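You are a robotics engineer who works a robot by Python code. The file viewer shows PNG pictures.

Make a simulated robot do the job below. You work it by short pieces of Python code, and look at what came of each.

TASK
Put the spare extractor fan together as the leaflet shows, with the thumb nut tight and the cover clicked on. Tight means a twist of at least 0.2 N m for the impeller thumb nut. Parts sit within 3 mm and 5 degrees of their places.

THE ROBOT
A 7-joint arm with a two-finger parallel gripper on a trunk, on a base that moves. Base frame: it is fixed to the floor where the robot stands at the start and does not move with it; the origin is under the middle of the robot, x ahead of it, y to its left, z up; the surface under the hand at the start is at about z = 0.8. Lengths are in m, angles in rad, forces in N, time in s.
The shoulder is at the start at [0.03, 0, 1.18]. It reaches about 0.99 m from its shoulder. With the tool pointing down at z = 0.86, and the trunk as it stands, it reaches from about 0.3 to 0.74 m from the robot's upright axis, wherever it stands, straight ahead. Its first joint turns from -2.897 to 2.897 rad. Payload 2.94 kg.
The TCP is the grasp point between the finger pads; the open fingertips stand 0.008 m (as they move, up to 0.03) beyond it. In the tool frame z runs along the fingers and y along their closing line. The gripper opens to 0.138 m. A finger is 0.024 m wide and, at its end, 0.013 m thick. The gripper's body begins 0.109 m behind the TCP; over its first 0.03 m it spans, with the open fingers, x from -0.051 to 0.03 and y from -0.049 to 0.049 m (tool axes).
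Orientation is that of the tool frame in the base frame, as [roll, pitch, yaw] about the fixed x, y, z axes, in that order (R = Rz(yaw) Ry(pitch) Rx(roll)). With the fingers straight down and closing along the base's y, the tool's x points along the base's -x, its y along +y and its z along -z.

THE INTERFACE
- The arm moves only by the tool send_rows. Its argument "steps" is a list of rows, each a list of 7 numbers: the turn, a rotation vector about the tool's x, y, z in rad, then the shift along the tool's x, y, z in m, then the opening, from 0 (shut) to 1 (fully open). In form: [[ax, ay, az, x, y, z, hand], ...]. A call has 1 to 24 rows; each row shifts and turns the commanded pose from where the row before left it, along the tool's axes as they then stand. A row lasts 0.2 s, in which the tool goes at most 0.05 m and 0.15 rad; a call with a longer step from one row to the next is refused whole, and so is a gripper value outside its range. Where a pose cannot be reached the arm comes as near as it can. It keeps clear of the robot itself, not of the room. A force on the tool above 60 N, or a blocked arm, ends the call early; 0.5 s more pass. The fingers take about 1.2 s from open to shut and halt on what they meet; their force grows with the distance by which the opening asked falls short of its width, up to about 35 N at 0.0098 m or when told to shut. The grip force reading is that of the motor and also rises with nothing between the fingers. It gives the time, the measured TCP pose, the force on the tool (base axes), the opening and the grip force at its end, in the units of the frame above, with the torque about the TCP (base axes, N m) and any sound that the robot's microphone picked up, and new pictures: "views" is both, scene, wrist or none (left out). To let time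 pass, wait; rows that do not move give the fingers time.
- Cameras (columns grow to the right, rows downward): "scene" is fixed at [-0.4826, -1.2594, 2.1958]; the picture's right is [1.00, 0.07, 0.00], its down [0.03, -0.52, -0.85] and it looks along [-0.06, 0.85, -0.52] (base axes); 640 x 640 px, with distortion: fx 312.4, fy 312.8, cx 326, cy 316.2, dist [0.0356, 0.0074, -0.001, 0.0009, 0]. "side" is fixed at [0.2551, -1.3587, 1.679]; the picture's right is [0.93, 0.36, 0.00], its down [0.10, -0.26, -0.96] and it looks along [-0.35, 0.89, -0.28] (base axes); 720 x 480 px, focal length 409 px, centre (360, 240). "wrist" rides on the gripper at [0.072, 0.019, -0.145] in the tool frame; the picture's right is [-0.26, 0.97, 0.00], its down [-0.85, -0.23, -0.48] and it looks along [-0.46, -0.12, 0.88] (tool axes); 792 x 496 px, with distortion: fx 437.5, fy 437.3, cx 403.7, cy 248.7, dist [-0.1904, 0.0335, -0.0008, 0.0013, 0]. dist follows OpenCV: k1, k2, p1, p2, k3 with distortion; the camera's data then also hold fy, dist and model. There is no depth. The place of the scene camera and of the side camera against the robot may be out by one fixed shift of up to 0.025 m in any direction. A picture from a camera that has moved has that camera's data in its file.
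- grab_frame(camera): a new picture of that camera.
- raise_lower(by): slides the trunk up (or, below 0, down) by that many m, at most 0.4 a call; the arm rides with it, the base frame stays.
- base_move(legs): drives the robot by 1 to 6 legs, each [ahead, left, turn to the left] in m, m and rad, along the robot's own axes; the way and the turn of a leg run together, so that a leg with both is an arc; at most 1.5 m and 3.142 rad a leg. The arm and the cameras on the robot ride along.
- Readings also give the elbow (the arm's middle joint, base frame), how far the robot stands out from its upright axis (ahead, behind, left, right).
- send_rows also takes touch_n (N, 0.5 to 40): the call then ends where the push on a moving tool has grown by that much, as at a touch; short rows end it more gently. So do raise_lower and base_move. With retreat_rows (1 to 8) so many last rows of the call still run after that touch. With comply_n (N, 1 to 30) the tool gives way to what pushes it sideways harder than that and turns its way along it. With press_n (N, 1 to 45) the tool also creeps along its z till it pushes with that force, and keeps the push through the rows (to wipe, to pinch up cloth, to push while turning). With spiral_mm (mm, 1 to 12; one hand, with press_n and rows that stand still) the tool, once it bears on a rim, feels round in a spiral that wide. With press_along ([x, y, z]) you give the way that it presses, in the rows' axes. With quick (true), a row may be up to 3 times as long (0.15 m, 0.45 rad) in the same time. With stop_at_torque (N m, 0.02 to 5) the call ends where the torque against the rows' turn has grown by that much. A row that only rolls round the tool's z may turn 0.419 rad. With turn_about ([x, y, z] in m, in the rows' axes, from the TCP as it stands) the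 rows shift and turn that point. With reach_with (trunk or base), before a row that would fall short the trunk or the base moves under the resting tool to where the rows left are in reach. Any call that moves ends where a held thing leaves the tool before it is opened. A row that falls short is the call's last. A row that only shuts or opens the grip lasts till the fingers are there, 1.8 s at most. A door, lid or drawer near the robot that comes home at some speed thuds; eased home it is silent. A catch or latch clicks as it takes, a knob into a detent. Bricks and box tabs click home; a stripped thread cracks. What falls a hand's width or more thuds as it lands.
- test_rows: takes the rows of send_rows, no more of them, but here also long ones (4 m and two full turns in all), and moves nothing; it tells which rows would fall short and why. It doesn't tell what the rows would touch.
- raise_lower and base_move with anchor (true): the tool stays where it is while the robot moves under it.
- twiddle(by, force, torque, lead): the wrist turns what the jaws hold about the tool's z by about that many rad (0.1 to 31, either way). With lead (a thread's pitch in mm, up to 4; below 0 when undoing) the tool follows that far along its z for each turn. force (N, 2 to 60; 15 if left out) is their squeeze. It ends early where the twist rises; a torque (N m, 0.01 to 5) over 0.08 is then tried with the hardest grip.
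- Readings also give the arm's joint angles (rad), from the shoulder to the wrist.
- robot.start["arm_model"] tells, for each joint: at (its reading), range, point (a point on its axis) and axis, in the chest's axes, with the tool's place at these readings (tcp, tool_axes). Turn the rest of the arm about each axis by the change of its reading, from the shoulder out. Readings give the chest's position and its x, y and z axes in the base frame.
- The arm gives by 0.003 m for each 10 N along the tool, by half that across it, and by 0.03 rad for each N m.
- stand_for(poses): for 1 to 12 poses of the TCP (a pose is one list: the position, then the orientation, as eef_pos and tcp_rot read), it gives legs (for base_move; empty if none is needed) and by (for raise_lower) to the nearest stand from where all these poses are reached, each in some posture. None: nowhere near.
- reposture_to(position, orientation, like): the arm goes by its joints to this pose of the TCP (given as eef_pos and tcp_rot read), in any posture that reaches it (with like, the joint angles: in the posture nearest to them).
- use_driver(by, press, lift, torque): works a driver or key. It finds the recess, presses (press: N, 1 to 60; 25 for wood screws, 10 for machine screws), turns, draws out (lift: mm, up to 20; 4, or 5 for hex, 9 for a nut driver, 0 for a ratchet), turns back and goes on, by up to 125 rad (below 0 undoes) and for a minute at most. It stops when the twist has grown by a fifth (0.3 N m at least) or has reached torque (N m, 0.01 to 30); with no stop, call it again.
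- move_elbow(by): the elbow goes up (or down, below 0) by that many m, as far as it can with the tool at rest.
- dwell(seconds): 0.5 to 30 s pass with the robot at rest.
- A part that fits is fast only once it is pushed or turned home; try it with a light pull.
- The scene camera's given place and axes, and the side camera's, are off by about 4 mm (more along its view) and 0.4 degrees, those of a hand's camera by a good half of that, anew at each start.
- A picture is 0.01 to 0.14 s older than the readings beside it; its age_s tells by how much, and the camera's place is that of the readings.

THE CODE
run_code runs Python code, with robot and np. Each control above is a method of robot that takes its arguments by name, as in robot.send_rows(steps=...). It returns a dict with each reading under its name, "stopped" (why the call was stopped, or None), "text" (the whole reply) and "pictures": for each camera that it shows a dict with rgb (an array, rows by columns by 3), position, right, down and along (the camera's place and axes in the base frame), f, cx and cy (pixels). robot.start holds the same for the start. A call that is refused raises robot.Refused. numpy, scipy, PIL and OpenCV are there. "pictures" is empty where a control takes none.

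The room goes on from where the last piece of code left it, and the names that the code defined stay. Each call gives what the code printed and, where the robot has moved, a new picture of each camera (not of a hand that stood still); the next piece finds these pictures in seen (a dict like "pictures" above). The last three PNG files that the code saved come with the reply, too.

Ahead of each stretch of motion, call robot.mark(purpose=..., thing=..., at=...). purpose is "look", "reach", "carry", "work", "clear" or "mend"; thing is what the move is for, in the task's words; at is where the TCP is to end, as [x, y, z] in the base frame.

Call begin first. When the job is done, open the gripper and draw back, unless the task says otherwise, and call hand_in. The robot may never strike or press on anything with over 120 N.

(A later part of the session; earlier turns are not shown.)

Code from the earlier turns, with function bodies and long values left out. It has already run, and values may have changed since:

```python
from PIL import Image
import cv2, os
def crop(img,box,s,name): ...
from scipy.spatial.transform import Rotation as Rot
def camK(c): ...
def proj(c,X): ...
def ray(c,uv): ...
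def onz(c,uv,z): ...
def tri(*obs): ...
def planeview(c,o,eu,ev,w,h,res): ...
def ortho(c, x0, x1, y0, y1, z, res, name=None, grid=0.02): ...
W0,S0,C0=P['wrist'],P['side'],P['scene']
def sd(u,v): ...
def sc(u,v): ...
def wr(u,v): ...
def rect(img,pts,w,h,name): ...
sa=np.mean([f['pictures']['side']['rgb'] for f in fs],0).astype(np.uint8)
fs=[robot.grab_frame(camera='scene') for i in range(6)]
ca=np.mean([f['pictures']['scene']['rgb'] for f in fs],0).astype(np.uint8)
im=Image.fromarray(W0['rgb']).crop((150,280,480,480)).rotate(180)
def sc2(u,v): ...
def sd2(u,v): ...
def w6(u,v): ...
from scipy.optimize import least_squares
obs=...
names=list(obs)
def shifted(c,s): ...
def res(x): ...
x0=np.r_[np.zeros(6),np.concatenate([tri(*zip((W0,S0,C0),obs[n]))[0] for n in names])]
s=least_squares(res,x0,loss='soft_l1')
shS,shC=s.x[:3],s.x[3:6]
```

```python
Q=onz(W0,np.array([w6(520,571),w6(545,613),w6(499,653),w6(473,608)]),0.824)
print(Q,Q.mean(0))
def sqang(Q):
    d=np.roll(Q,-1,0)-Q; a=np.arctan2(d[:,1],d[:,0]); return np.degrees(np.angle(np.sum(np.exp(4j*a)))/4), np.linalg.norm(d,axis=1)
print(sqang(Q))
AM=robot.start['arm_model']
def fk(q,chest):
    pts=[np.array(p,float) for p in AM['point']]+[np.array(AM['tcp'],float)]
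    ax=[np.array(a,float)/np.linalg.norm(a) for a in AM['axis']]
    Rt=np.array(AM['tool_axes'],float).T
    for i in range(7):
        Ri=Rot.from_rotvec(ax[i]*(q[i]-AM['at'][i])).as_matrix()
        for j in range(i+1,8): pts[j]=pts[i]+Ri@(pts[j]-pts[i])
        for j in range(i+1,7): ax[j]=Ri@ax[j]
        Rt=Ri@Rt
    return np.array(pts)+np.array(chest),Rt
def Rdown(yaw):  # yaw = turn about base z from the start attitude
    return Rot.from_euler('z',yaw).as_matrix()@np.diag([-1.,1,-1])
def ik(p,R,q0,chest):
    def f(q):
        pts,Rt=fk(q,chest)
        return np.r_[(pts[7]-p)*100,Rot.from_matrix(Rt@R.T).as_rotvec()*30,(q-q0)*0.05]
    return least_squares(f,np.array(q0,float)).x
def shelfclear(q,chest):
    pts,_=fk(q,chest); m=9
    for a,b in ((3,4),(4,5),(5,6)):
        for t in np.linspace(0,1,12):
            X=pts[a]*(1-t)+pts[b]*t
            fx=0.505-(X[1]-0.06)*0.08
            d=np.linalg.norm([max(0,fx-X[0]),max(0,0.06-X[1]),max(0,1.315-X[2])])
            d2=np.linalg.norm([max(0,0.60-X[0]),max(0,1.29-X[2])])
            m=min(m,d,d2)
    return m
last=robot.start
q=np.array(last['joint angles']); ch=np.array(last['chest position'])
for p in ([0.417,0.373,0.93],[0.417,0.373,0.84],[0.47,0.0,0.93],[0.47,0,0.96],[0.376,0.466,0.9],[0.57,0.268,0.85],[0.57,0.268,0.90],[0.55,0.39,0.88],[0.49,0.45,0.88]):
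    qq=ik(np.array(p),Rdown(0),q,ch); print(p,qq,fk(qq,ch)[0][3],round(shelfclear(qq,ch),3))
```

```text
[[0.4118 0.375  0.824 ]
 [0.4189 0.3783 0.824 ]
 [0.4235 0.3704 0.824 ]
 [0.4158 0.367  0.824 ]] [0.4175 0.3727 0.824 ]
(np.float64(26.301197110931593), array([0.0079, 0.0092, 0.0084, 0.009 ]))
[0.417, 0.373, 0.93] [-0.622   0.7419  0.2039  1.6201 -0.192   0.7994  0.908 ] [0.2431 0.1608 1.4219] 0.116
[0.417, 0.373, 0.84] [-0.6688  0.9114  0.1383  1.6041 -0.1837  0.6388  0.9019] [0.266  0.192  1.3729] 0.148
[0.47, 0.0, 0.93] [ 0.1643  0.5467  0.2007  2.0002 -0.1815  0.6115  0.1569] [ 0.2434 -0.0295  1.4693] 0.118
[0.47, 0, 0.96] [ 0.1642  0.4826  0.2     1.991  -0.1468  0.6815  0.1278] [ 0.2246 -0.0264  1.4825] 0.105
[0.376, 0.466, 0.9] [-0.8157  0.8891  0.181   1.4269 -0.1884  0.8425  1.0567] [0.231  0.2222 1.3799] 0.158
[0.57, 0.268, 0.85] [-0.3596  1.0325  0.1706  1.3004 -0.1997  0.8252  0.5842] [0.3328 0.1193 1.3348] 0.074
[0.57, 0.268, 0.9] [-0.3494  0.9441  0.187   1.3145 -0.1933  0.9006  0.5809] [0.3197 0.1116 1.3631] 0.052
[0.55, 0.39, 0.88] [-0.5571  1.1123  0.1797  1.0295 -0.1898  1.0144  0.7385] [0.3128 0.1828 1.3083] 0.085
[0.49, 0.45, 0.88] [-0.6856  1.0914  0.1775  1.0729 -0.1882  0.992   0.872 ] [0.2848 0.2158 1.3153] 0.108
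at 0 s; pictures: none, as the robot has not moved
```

```python
for dz in (0.10,0.14):
  ch2=ch-[0,0,dz]
  for p in ([0.417,0.373,0.93],[0.47,0.0,0.93],[0.47,0,0.96],[0.376,0.466,0.9],[0.57,0.268,0.85],[0.57,0.268,0.90],[0.55,0.39,0.88],[0.49,0.45,0.88]):
    qq=ik(np.array(p),Rdown(0),q,ch2); print(dz,p,qq,fk(qq,ch2)[0][3],round(shelfclear(qq,ch2),3))
crop(sa,(360,240,600,480),4,'a.png')
crop(ca,(370,360,530,540),6,'b.png')
print(robot.stand_for(poses=[[0.57,0.268,0.85,np.pi,0,np.pi],[0.47,0,0.93,np.pi,0,np.pi],[0.376,0.466,0.83,np.pi,0,np.pi]]))
```

```text
0.1 [0.417, 0.373, 0.93] [-0.5746  0.593   0.2724  1.5619 -0.1783  1.0111  0.8976] [0.2162 0.1309 1.3593] 0.126
0.1 [0.47, 0.0, 0.93] [ 0.1473  0.3507  0.1772  1.9416 -0.0803  0.8559  0.072 ] [ 0.1839 -0.0178  1.4057] 0.128
0.1 [0.47, 0, 0.96] [ 0.1364  0.3035  0.1629  1.9087 -0.0603  0.9341  0.0551] [ 0.1687 -0.0145  1.4126] 0.109
0.1 [0.376, 0.466, 0.9] [-0.7767  0.7407  0.2443  1.3911 -0.1912  1.033   1.0575] [0.2143 0.1924 1.3224] 0.168
0.1 [0.57, 0.268, 0.85] [-0.34    0.8661  0.2033  1.3067 -0.1853  0.987   0.5757] [0.3061 0.1042 1.2868] 0.106
0.1 [0.57, 0.268, 0.9] [-0.3325  0.7997  0.2183  1.2768 -0.1766  1.0836  0.5692] [0.293  0.0979 1.3061] 0.081
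0.1 [0.55, 0.39, 0.88] [-0.5459  0.9726  0.2066  1.0051 -0.1843  1.18    0.7343] [0.2961 0.1693 1.2542] 0.112
0.1 [0.49, 0.45, 0.88] [-0.6709  0.9502  0.2101  1.0494 -0.1861  1.1589  0.8695] [0.2696 0.1988 1.2613] 0.13
0.14 [0.417, 0.373, 0.93] [-0.5606  0.5473  0.294   1.5159 -0.1697  1.1035  0.8906] [0.2065 0.1219 1.3295] 0.128
0.14 [0.47, 0.0, 0.93] [ 0.1326  0.2891  0.158   1.8961 -0.0548  0.9605  0.0504] [ 0.164  -0.0135  1.3746] 0.131
0.14 [0.47, 0, 0.96] [ 0.1217  0.2502  0.144   1.8539 -0.0412  1.0403  0.0388] [ 0.151  -0.0109  1.3796] 0.11
0.14 [0.376, 0.466, 0.9] [-0.7647  0.6947  0.2663  1.3527 -0.1883  1.1189  1.0543] [0.2077 0.1826 1.2946] 0.171
0.14 [0.57, 0.268, 0.85] [-0.3338  0.812   0.2154  1.2846 -0.1784  1.0635  0.5706] [0.2955 0.0991 1.2626] 0.12
0.14 [0.57, 0.268, 0.9] [-0.3286  0.756   0.2287  1.2362 -0.1698  1.1678  0.5635] [0.2836 0.0939 1.2782] 0.094
0.14 [0.55, 0.39, 0.88] [-0.5445  0.9329  0.2159  0.9641 -0.1817  1.2608  0.7304] [0.29   0.1654 1.2267] 0.125
0.14 [0.49, 0.45, 0.88] [-0.6682  0.9092  0.2214  1.0101 -0.1842  1.2396  0.8661] [0.2638 0.1936 1.234 ] 0.14
{'stopped': None, 'text': 'legs: [[0.0, 0.075, 0.0]]\nby: 0.0', 'legs': [[0.0, 0.075, 0.0]], 'by': 0.0, 'pictures': {}}
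at 0 s; pictures: scene, wrist, side, a.png, b.png
```

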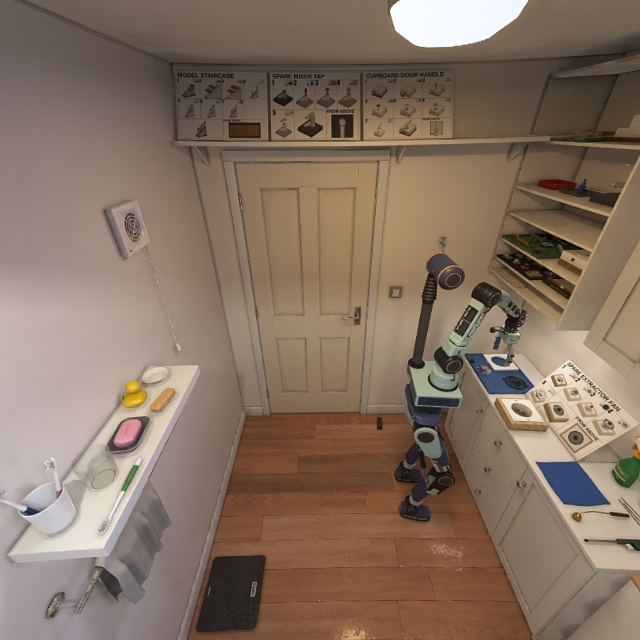

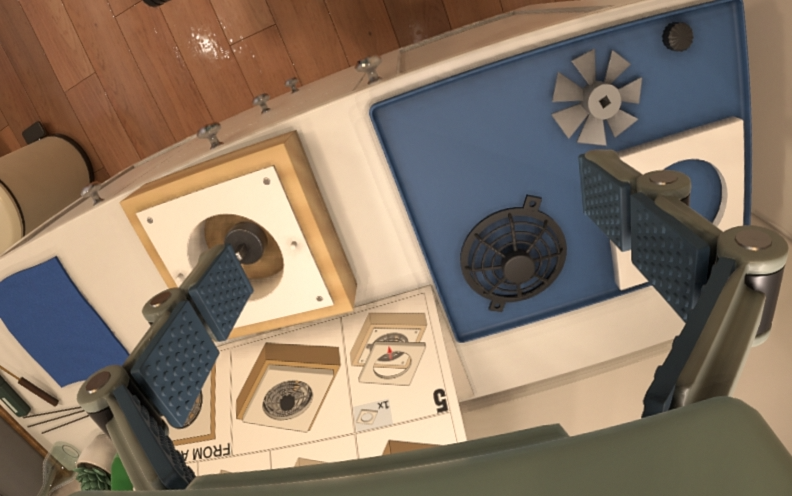

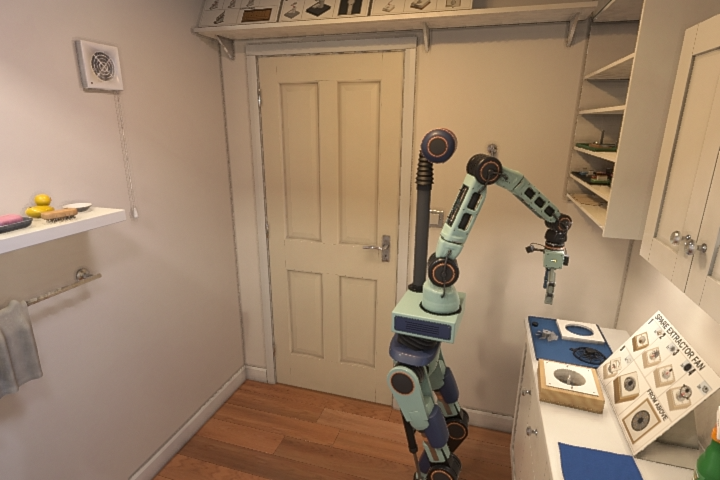

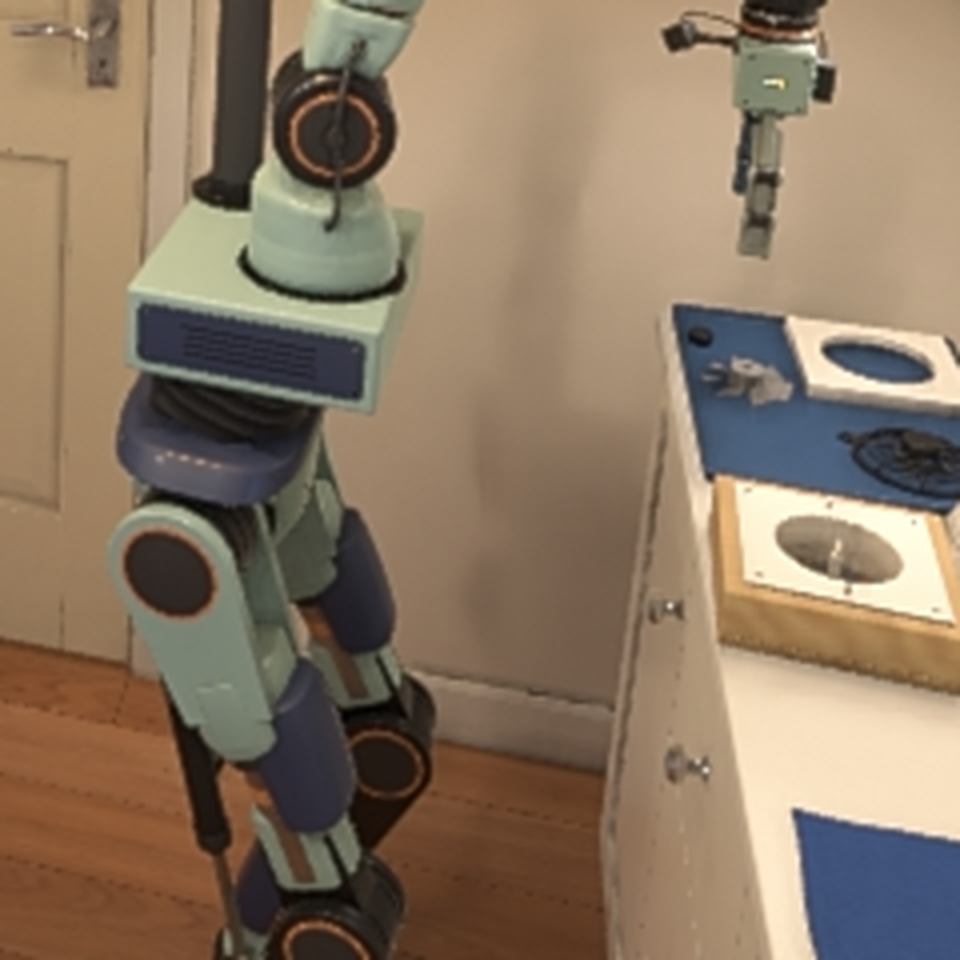

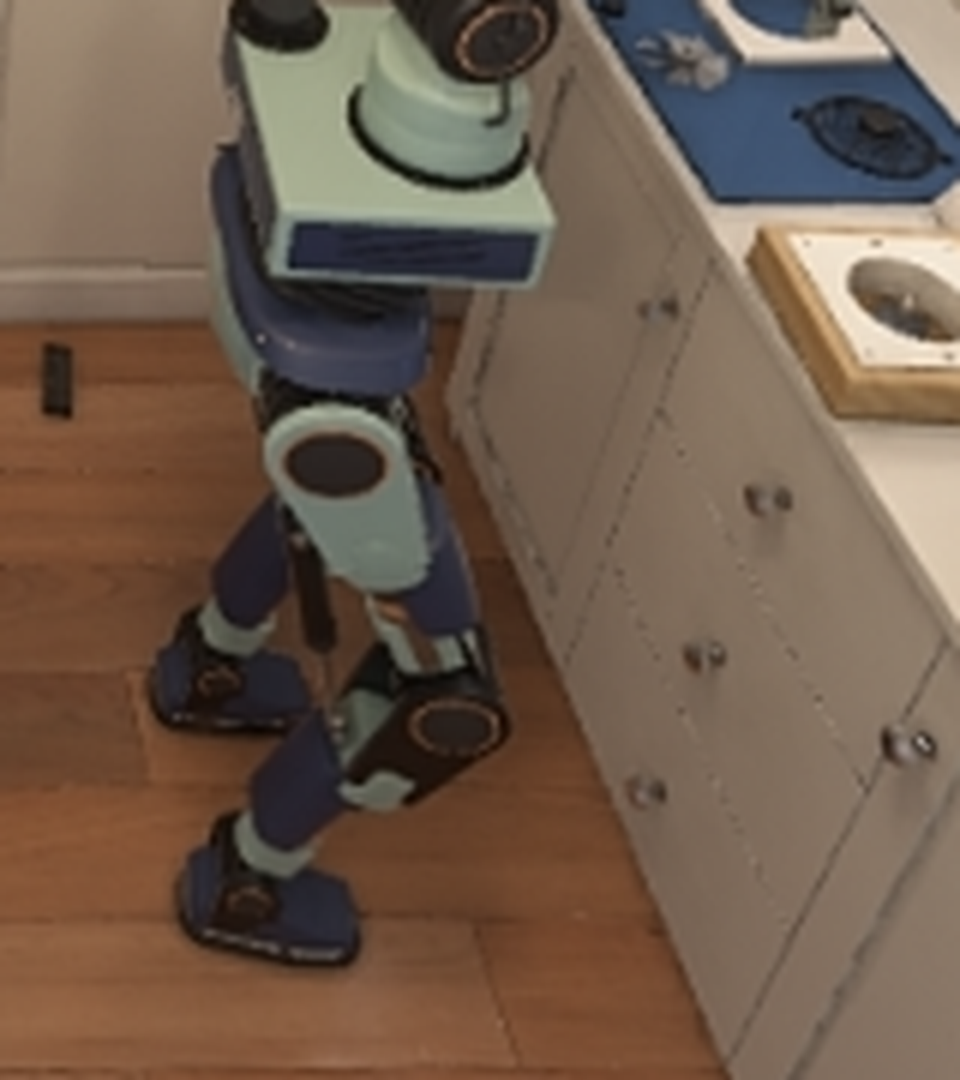

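```python
Ss,Cs=shifted(S0,shS),shifted(C0,shC)
knee=tri((Ss,(360+352/4,240+950/4)),(Cs,(370+456/6,360+725/6)))[0]
hip=tri((Ss,(360+168/4,240+568/4)),(Cs,(370+335/6,360+463/6)))[0]
print(knee,hip,np.linalg.norm(knee-hip))
p_,v_=ray(Cs,(370+252/6,360+900/6)); print('ankle',p_+v_*(knee[1]-p_[1])/v_[1])
print('knob',tri((Ss,(360+665/4,240+610/4)),(Cs,(370+655/6,360+308/6))), tri((Ss,(360+680/4,240+765/4)),(Cs,(370+760/6,360+498/6))))
def Rof(r): return Rot.from_euler('xyz',r['tcp_rot']).as_matrix()
cmd={'p':np.array(last['eef_pos']),'R':Rof(last),'g':1.0}
def mkrows(p0,R0,poses):
    rows=[]
    for p,R,g in poses:
        rows.append(list(Rot.from_matrix(R0.T@R).as_rotvec())+list(R0.T@(p-p0))+[float(np.clip(g,0,1))])
        p0,R0=p,R
    return [[float(a) for a in r] for r in rows]
tp=[([0.417,0.373,0.93],0.45),([0.417,0.373,0.84],0.45),([0.47,0,0.93],0),([0.47,0,0.85],0),([0.376,0.466,0.83],0),([0.57,0.268,0.84],-0.4),([0.55,0.39,0.83],0)]
r=robot.test_rows(steps=mkrows(cmd['p'],cmd['R'],[(np.array(p),Rdown(y),1) for p,y in tp])); print(r['text'])
```

```text
[ 0.115  -0.1706  0.4471] [-0.0572 -0.1806  0.808 ] 0.40000367857602653
ankle [-0.0321 -0.1706  0.1032]
knob (array([0.3582, 0.1585, 0.6467]), [0.0005, 0.0005]) (array([ 0.3699, -0.069 ,  0.6533]), [0.0001, 0.0001])
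every row is in reach
at 0 s; pictures: scene, wrist, side
```

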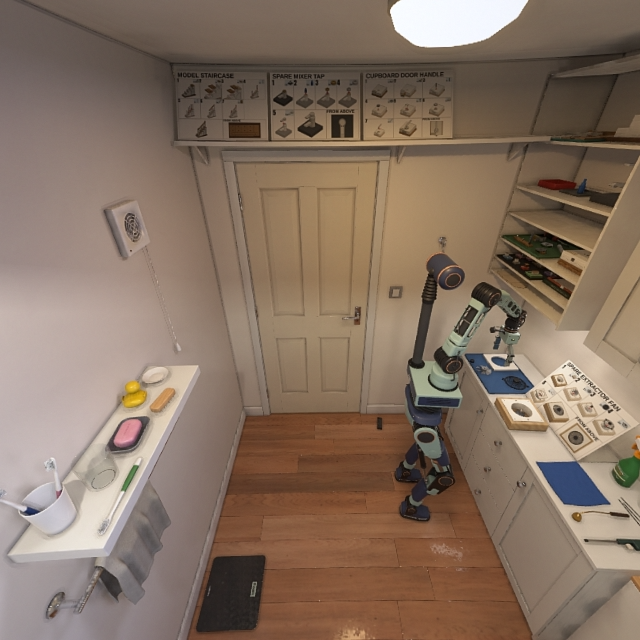

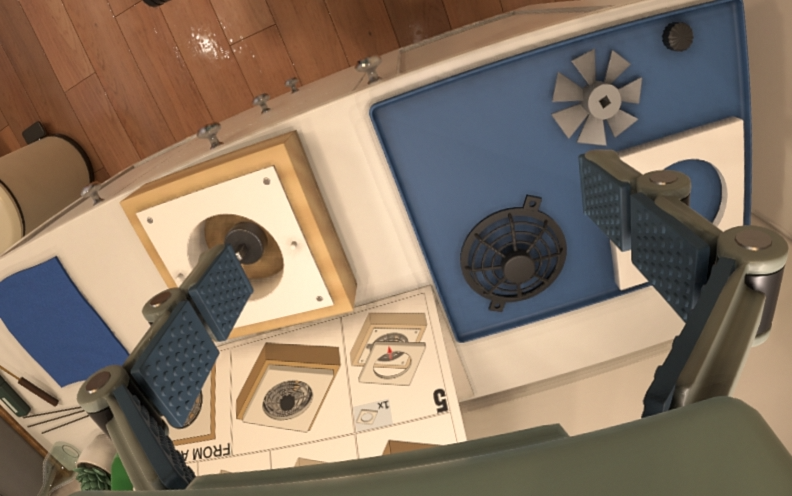

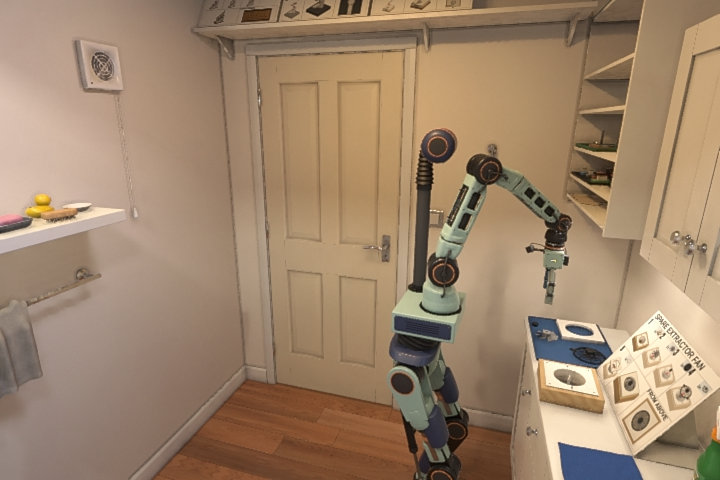

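```python
LOG=[]
def show(r):
    global last
    if 'eef_pos' in r:
        last=r
        R=Rof(r); e=Rot.from_matrix(R@np.diag([-1.,1,-1])).as_euler('xyz',degrees=True)
        print('t',r['clock'],'p',r['eef_pos'],'rpy',np.round(e,2),'F',r['wrist_force'],'M',r['moment'],'w',r['gripper_width'],'gf',r['grip_force'],'stop',r['stopped'])
        print('   q',r['joint angles'],'chest',r['chest position'],'shelf',round(shelfclear(r['joint angles'],r['chest position']),3))
        ex={k:v for k,v in r.items() if k not in robot.start}
        if ex: print('   extra',ex)
    return r
def wrist(n=3):
    fs=[robot.grab_frame(camera='wrist')['pictures']['wrist'] for i in range(n)]
    c=dict(fs[-1]); c['rgb']=np.mean([f['rgb'] for f in fs],0).round().astype(np.uint8)
    c['tcp']=np.array(last['eef_pos']); c['Rt']=Rof(last); c['w']=last['gripper_width']
    return c
W0['tcp']=np.array(robot.start['eef_pos']); W0['Rt']=Rof(robot.start)
robot.mark(purpose='reach',thing='impeller',at=[0.417,0.373,0.84])
r=show(robot.raise_lower(by=-0.12)); print(r['text'])
W1=wrist()
crop(W1['rgb'],(0,0,792,496),2,'a.png')
```

```text
t 2.0 p [0.3857, 0.194, 0.9467] rpy [-0.03 -0.06 -0.09] F [-0.6, 0.4, -0.6] M [-0.03, -0.03, 0.03] w 0.138 gf 0.1 stop None
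   q [-0.227, 0.216, 0.305, 2.021, -0.08, 0.916, 0.574] chest [-0.0011, -0.0002, 1.0592] shelf 0.146
clock: 2.0
eef_pos: [0.3857, 0.194, 0.9467]
tcp_rot: [-3.141, 0.001, 3.14]
wrist_force: [-0.6, 0.4, -0.6]
moment: [-0.03, -0.03, 0.03]
gripper_width: 0.138
grip_force: 0.1
joint angles: [-0.227, 0.216, 0.305, 2.021, -0.08, 0.916, 0.574]
elbow: [0.1361, 0.0363, 1.4019]
trunk travel left (down, up): [-0.28, 0.174]
robot x, y, heading: [-0.0004, 0.0008, 0.002]
stands out: [0.438, 0.283, 0.288, 0.283]
chest position: [-0.0011, -0.0002, 1.0592]
chest axes: [[1.0, 0.0, 0.0], [0.0, 1.0, 0.0], [0.0, 0.0, 1.0]]
at 2 s; pictures: scene, wrist, side, a.png
```

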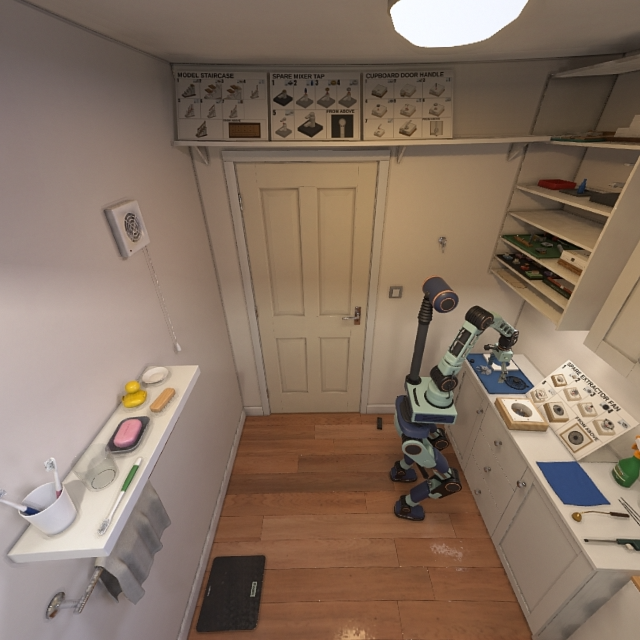

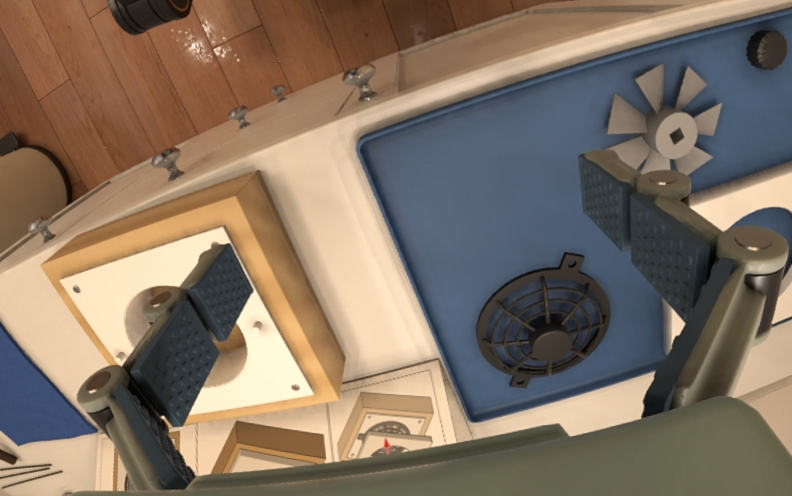

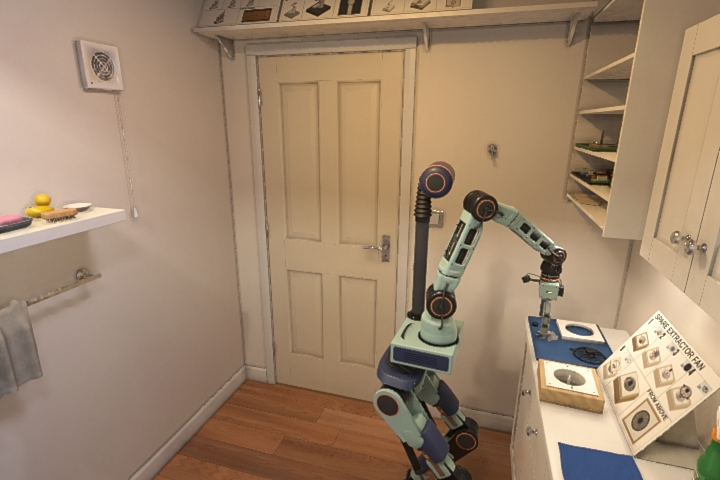

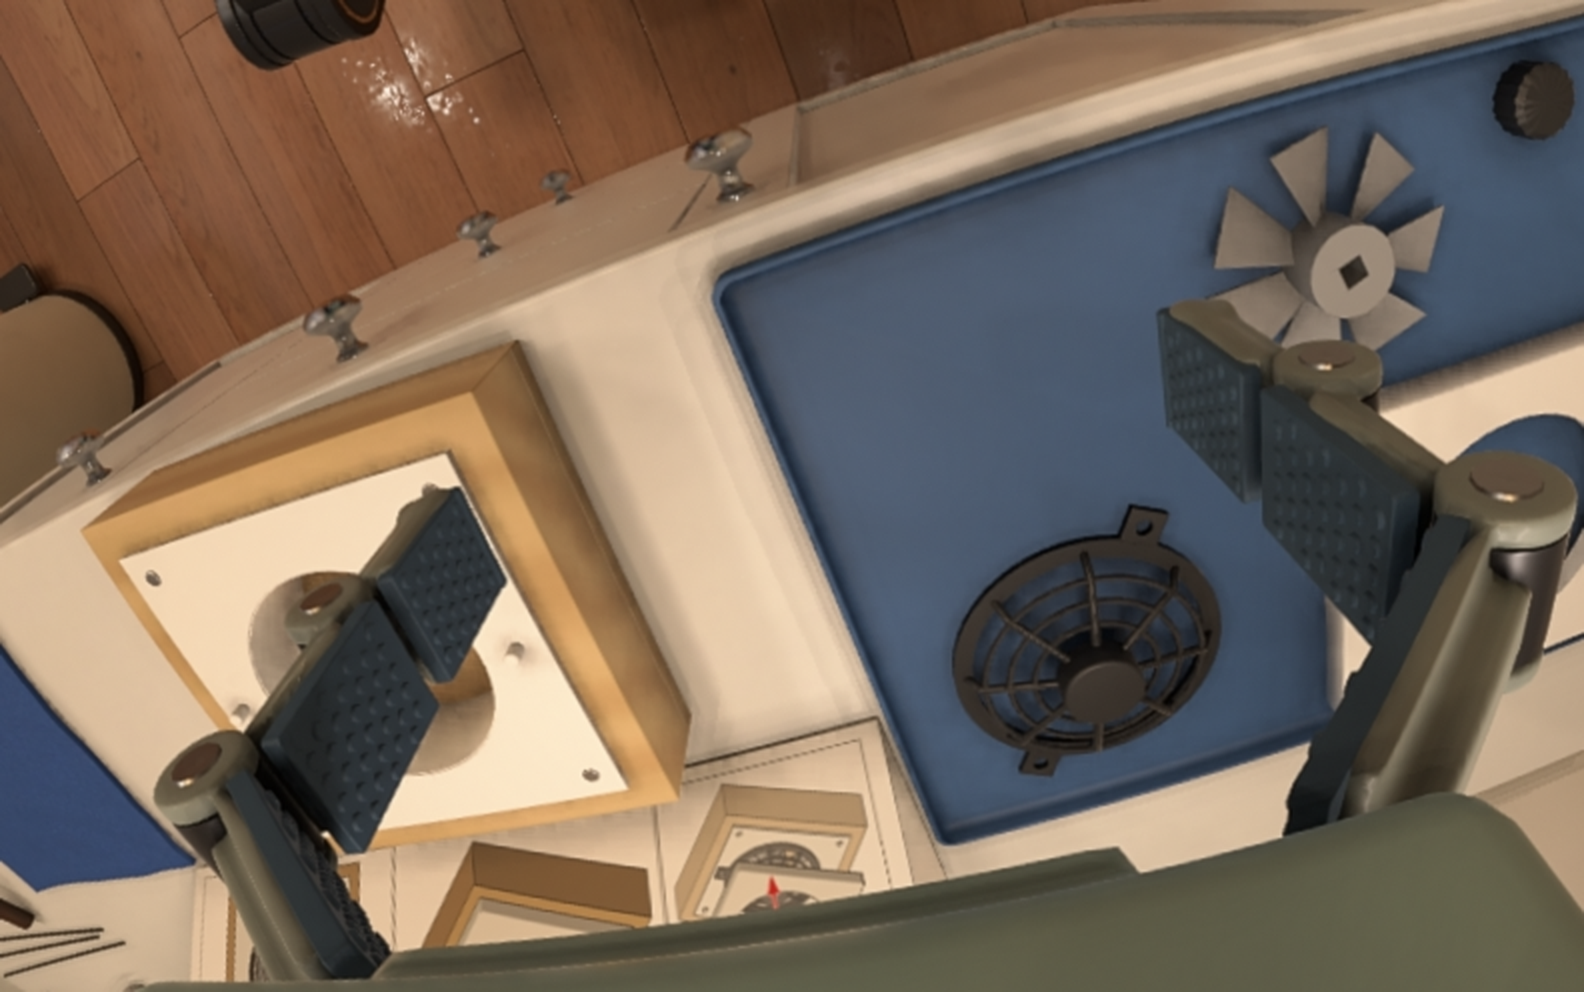

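```python
print('imp',tri((W0,w6(509,611)),(W1,wr(1353.5,271))))
print('nut',tri((W0,w6(965,220)),(W1,wr(1545,100))))
print('guard',tri((W0,wr(1038,540)),(W1,wr(1105,693))))
print('pNL',tri((W0,wr(548,331)),(W1,wr(447,452))))
print('pNR',tri((W0,wr(272,427)),(W1,wr(119,561))))
print('pFL',tri((W0,wr(667,609)),(W1,wr(627,789))))
print('ear1',tri((W0,wr(1064,406)),(W1,wr(1144,526))))
print('wood bottom',tri((W0,wr(591,262)),(W1,wr(518,342))))
from scipy.spatial.transform import Slerp
def path(p0,R0,g0,wps,v=0.035,wv=0.12,ease=True):
    """wps: list of (p,R,g). Rounded polyline, sampled into rows."""
    Ps=[np.array(p0,float)]+[np.array(w[0],float) for w in wps]
    Rs=Rot.from_matrix([R0]+[w[1] for w in wps]); Gs=[g0]+[w[2] for w in wps]
    d=[max(np.linalg.norm(Ps[i+1]-Ps[i])/v,(Rs[i].inv()*Rs[i+1]).magnitude()/wv,1e-3) for i in range(len(wps))]
    T=np.r_[0,np.cumsum(d)]
    n=max(1,int(np.ceil(T[-1]*(1.15 if ease else 1)+(0.5 if ease else 0))))
    u=np.arange(1,n+1)/n
    if ease and n>2:
        sp=np.ones(n); sp[0]=0.6; sp[-1]=0.45; 
        if n>5: sp[-2]=0.8
        u=np.cumsum(sp)/sp.sum()
    sl=Slerp(T,Rs); out=[]
    for t in np.minimum(u*T[-1],T[-1]):
        out.append((np.array([np.interp(t,T,[p[k] for p in Ps]) for k in range(3)]),sl(t).as_matrix(),float(np.interp(t,T,Gs))))
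    return out
def sync():
    cmd['p']=np.array(last['eef_pos']); cmd['R']=Rof(last)
def go(wps,v=0.035,wv=0.12,ease=True,hold=0,fresh=False,**kw):
    if fresh: sync()
    poses=path(cmd['p'],cmd['R'],cmd['g'],wps,v,wv,ease)
    poses+= [poses[-1]]*hold
    rows=mkrows(cmd['p'],cmd['R'],poses)
    assert len(rows)<=24,len(rows)
    r=show(robot.send_rows(steps=rows,**kw))
    cmd['p'],cmd['R'],cmd['g']=poses[-1]
    if r['stopped'] or 'press_n' in kw or 'comply_n' in kw: sync()
    else: print('   err mm',np.round((np.array(r['eef_pos'])-cmd['p'])*1000,1))
    LOG.append(r)
    return r
sync()
```

```text
imp (array([0.4157, 0.3695, 0.8314]), [0.0002, 0.0002])
nut (array([0.3737, 0.4556, 0.8199]), [0.0005, 0.0005])
guard (array([0.5652, 0.2682, 0.8323]), [0.0007, 0.0007])
pNL (array([0.3918, 0.0782, 0.8554]), [0.0008, 0.0008])
pNR (array([ 0.3948, -0.0736,  0.8554]), [0.0009, 0.0009])
pFL (array([0.54  , 0.0808, 0.8577]), [0.0009, 0.0009])
ear1 (array([0.503 , 0.294 , 0.8154]), [0.0004, 0.0004])
wood bottom (array([0.3788, 0.0889, 0.7955]), [0.0011, 0.0011])
at 2 s; pictures: none, as the robot has not moved
```

```python
r=go([([0.405,0.31,0.93],Rdown(0.32),0.55),([0.416,0.370,0.895],Rdown(0.459),0.40)],views='none')
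W2=wrist()
crop(W2['rgb'],(0,0,792,496),2,'a.png')
```

```text
t 3.9 p [0.4176, 0.3717, 0.8942] rpy [ 0.26  0.17 26.39] F [-0.4, -0.5, -0.5] M [-0.01, -0.01, 0.04] w 0.0554 gf 0.1 stop None
   q [-0.489, 0.625, 0.387, 1.588, -0.265, 0.983, 0.496] chest [-0.0012, -0.0003, 1.0592] shelf 0.15
   extra {"joints allow a turn about the tool's z of": [3.316, -4.014]}
   err mm [ 1.6  1.7 -0.8]
at 4 s; pictures: scene, wrist, side, a.png
```

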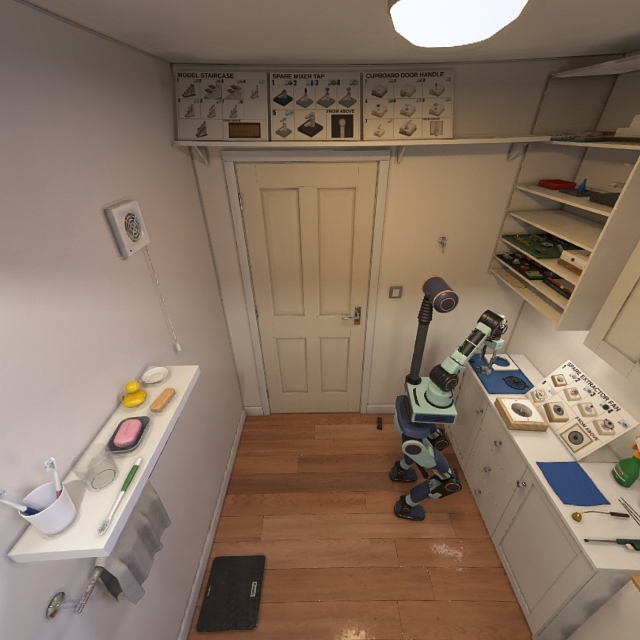

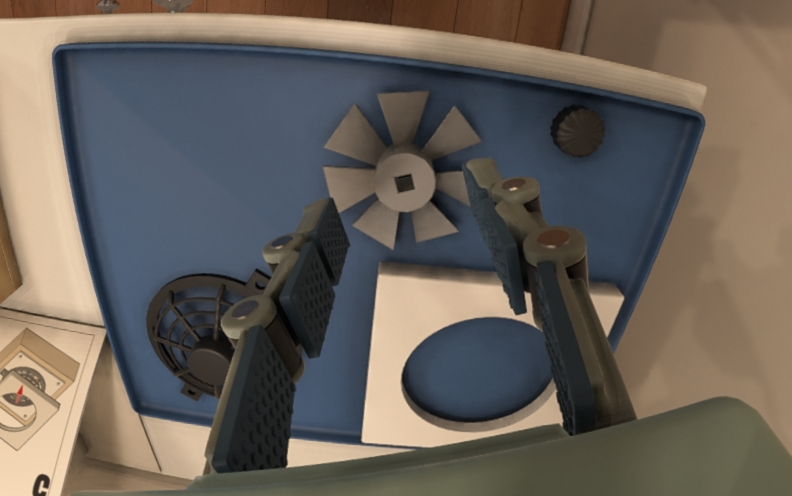

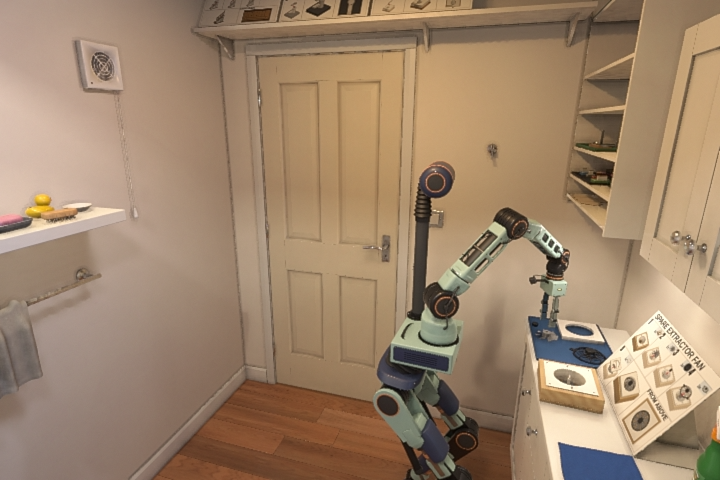

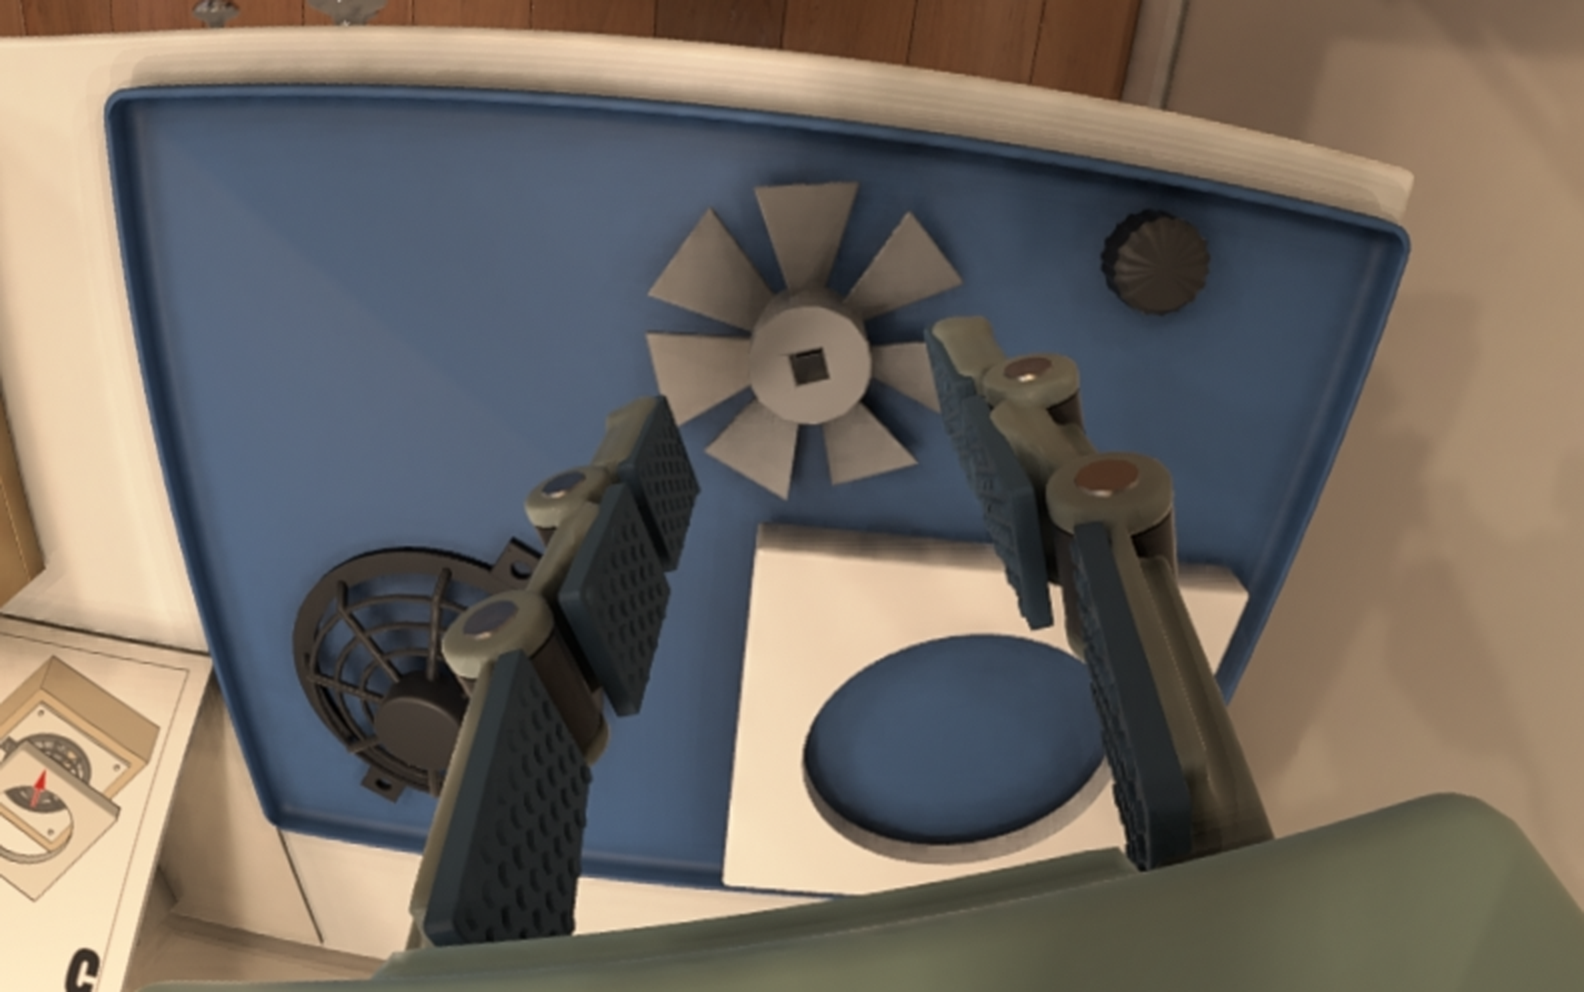

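```python
def zoom(c,box,s,name=None,marks=(),gamma=1.0,step=10):
    img=c['rgb'] if isinstance(c,dict) else c
    if gamma!=1: img=(255*(img/255.)**gamma).astype(np.uint8)
    im=Image.fromarray(img).crop(box); im=np.array(im.resize((int(im.width*s),int(im.height*s)),Image.BICUBIC))
    f=lambda u,v:(int(round((u-box[0]+.5)*s-.5)),int(round((v-box[1]+.5)*s-.5)))
    for u in range(int(np.ceil(box[0]/step))*step,box[2],step):
        x=f(u,0)[0]; cv2.line(im,(x,0),(x,8),(0,255,0),1); cv2.putText(im,str(u),(x-12,20),0,0.4,(0,255,0),1)
    for v in range(int(np.ceil(box[1]/step))*step,box[3],step):
        y=f(0,v)[1]; cv2.line(im,(0,y),(8,y),(0,255,0),1); cv2.putText(im,str(v),(10,y+4),0,0.4,(0,255,0),1)
    for m in marks:
        cv2.circle(im,f(*m),2,(255,0,0),-1)
    if name: Image.fromarray(im).save(name)
    return im
def unz(box,s): return lambda u,v: np.array([box[0]+(u+.5)/s-.5,box[1]+(v+.5)/s-.5])
zoom(W2,(300,80,520,290),6,'a.png',gamma=0.7); 
zoom(W1,(570,20,792,200),6,'b.png',gamma=0.7);
zoom(W1,(170,220,290,350),8,'c.png',gamma=0.6);
```

```text
at 4 s; pictures: a.png, b.png, c.png
```

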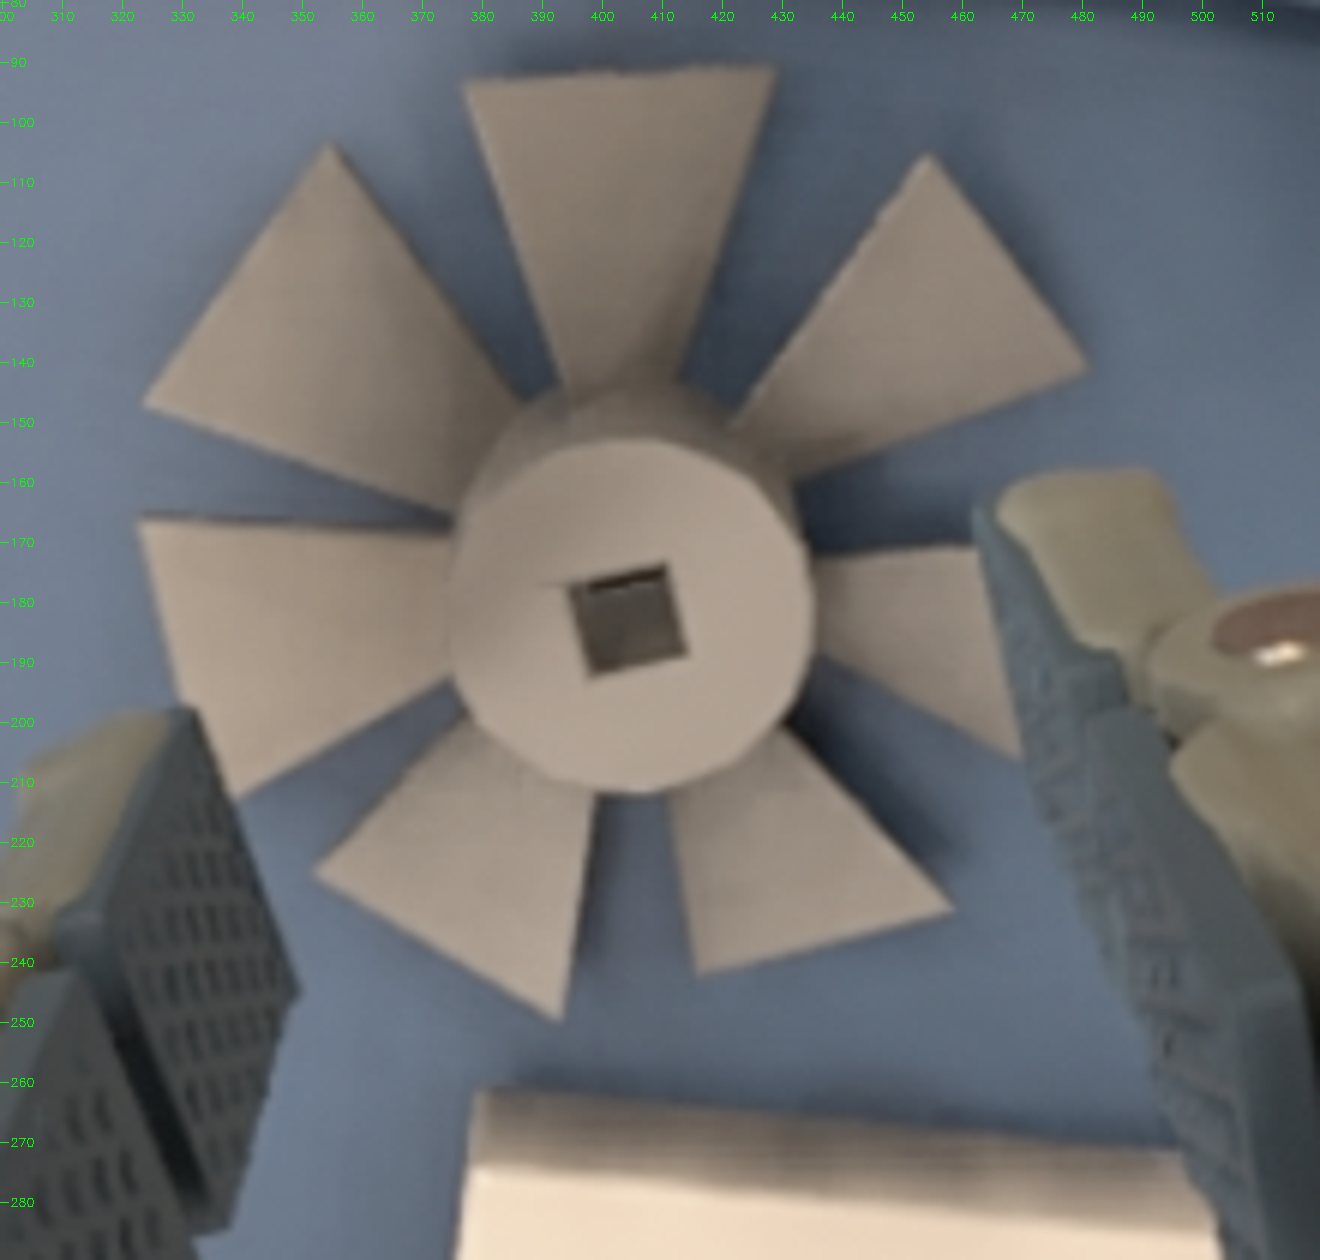

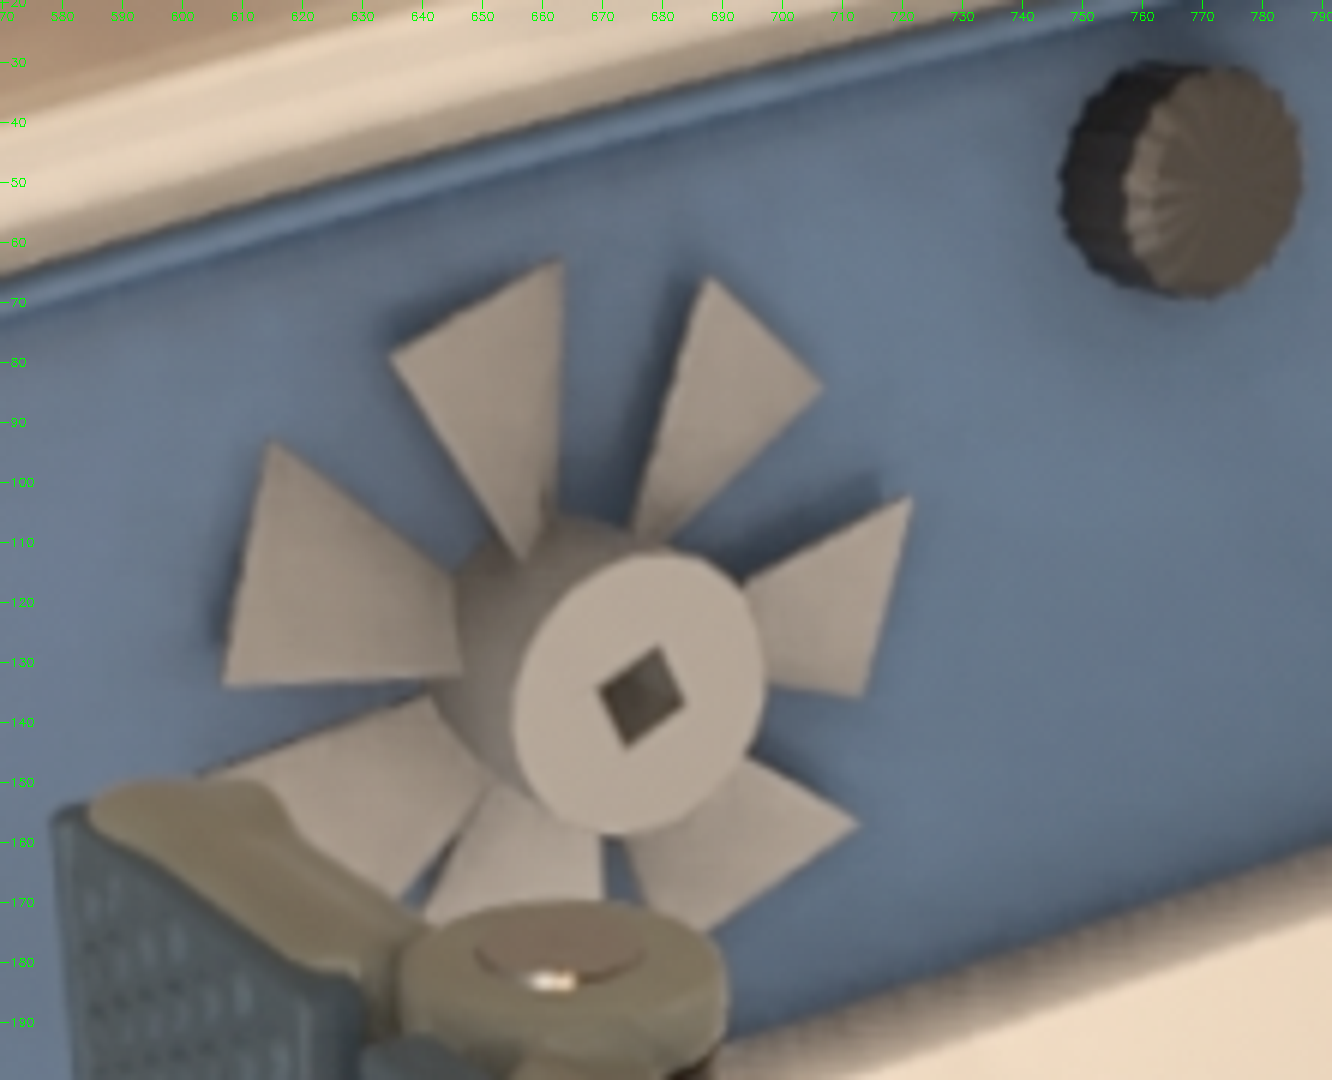

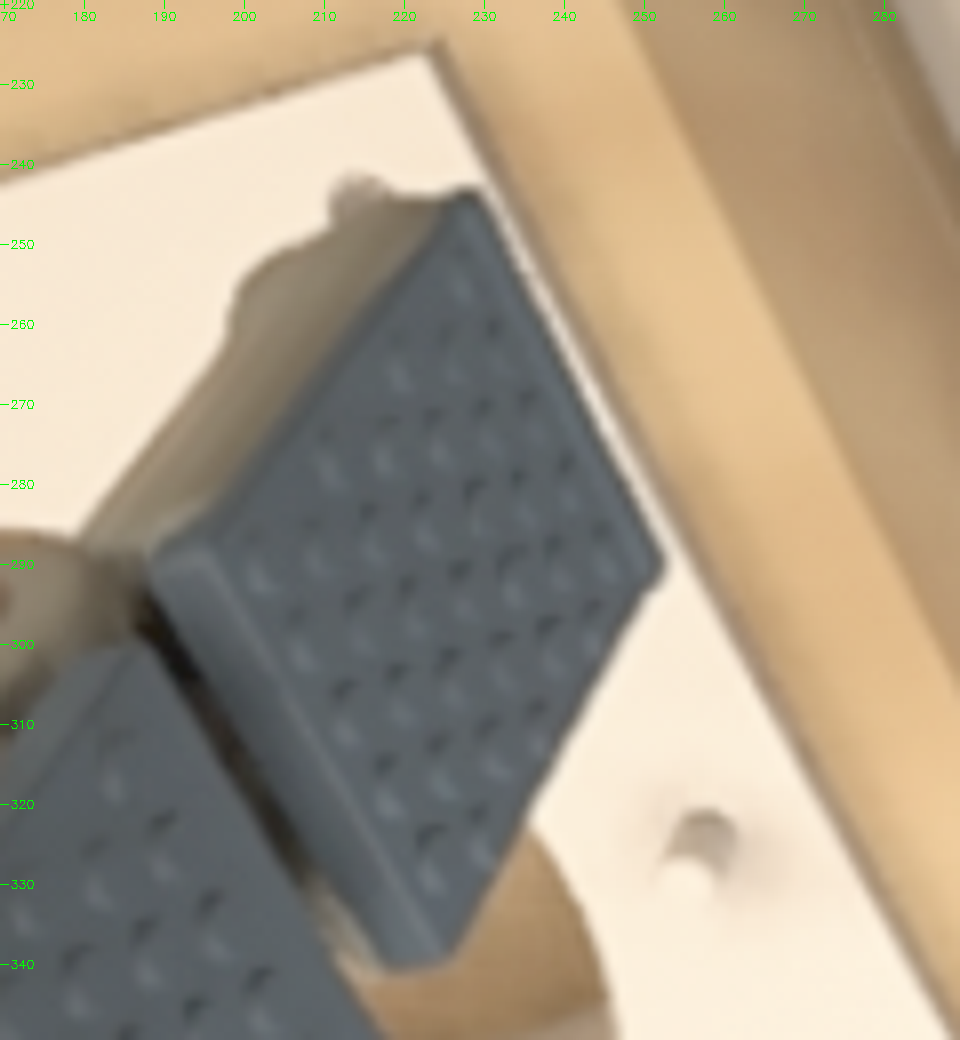

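```python
z1=unz((570,20),6); z2=unz((300,80),6); z1c=unz((170,220),8)
V={'W0':W0,'W1':W1,'W2':W2}
O={}
def add(view,f,d):
    for k,uv in d.items(): O.setdefault(k,{})[view]=np.array(f(*uv),float)
add('W0',w6,dict(A1=(308,368),A2=(447,291),B1=(553,299),B2=(663,385),C1=(733,463),C2=(716,623),D1=(710,716),D2=(573,826),E1=(520,874),E2=(343,852),F2=(190,687),G1=(195,611),G2=(231,431),b1=(520,571),b2=(545,613),b3=(499,653),b4=(473,608),covNL=(1340,720),nut=(968,221)))
add('W1',z1,dict(A1=(388,356),A2=(563,257),B1=(708,275),B2=(824,387),C1=(913,494),C2=(864,697),D1=(860,824),G1=(222,686),G2=(270,436),b1=(659,645),b2=(686,704),b3=(627,749),b4=(597,688),nut=(1222,185)))
add('W2',z2,dict(A1=(463,83),A2=(778,66),B1=(928,150),B2=(1090,369),D1=(956,910),D2=(697,974),E1=(562,1021),E2=(312,873),F2=(136,518),G1=(142,403),G2=(329,141),b1=(668,562),b2=(689,654),b3=(590,678),b4=(567,584)))
add('W0',wr,dict(pNL=(548,331),pNR=(272,427),pFL=(667,609),ear1=(1064,406),ear2=(992,611),gcap=(1038,540),covFR=(1240,580),scrNR=(299,440),scrFL=(639,597),woodb=(591,262),leaf=(862,572),earc=(1055,390),earc2=(1004,623)))
add('W1',wr,dict(pNL=(447,452),pNR=(119,561),pFL=(627,789),ear1=(1144,526),ear2=(1040,764),gcap=(1105,693),scrNR=(152,578),scrFL=(590,774),woodb=(518,342),leaf=(877,717),earc=(1132,506),earc2=(1051,776)))
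add('W2',wr,dict(covNL=(1248,590),covFR=(723,884),nut=(1163,265),ear2=(384,784),leaf=(213,655),earc=(513,538),earc2=(396,802)))
# camera in tool frame (nominal)
def cam_in_tool(c):
    K,d,R,p=camK(c); return c['Rt'].T@(p-c['tcp']), R@c['Rt']
for k,c in V.items(): print(k,*cam_in_tool(c))
```

```text
W0 [ 0.0726  0.0194 -0.1459] [[-0.2614  0.9652 -0.0013]
 [-0.8493 -0.2306 -0.4749]
 [-0.4586 -0.123   0.8801]]
W1 [ 0.0712  0.021  -0.1442] [[-0.2612  0.9653 -0.0003]
 [-0.8495 -0.23   -0.4747]
 [-0.4583 -0.1238  0.8801]]
W2 [ 0.0725  0.0191 -0.1455] [[-0.2623  0.965   0.0031]
 [-0.849  -0.2292 -0.4761]
 [-0.4587 -0.1276  0.8794]]
at 4 s; pictures: none, as the robot has not moved
```

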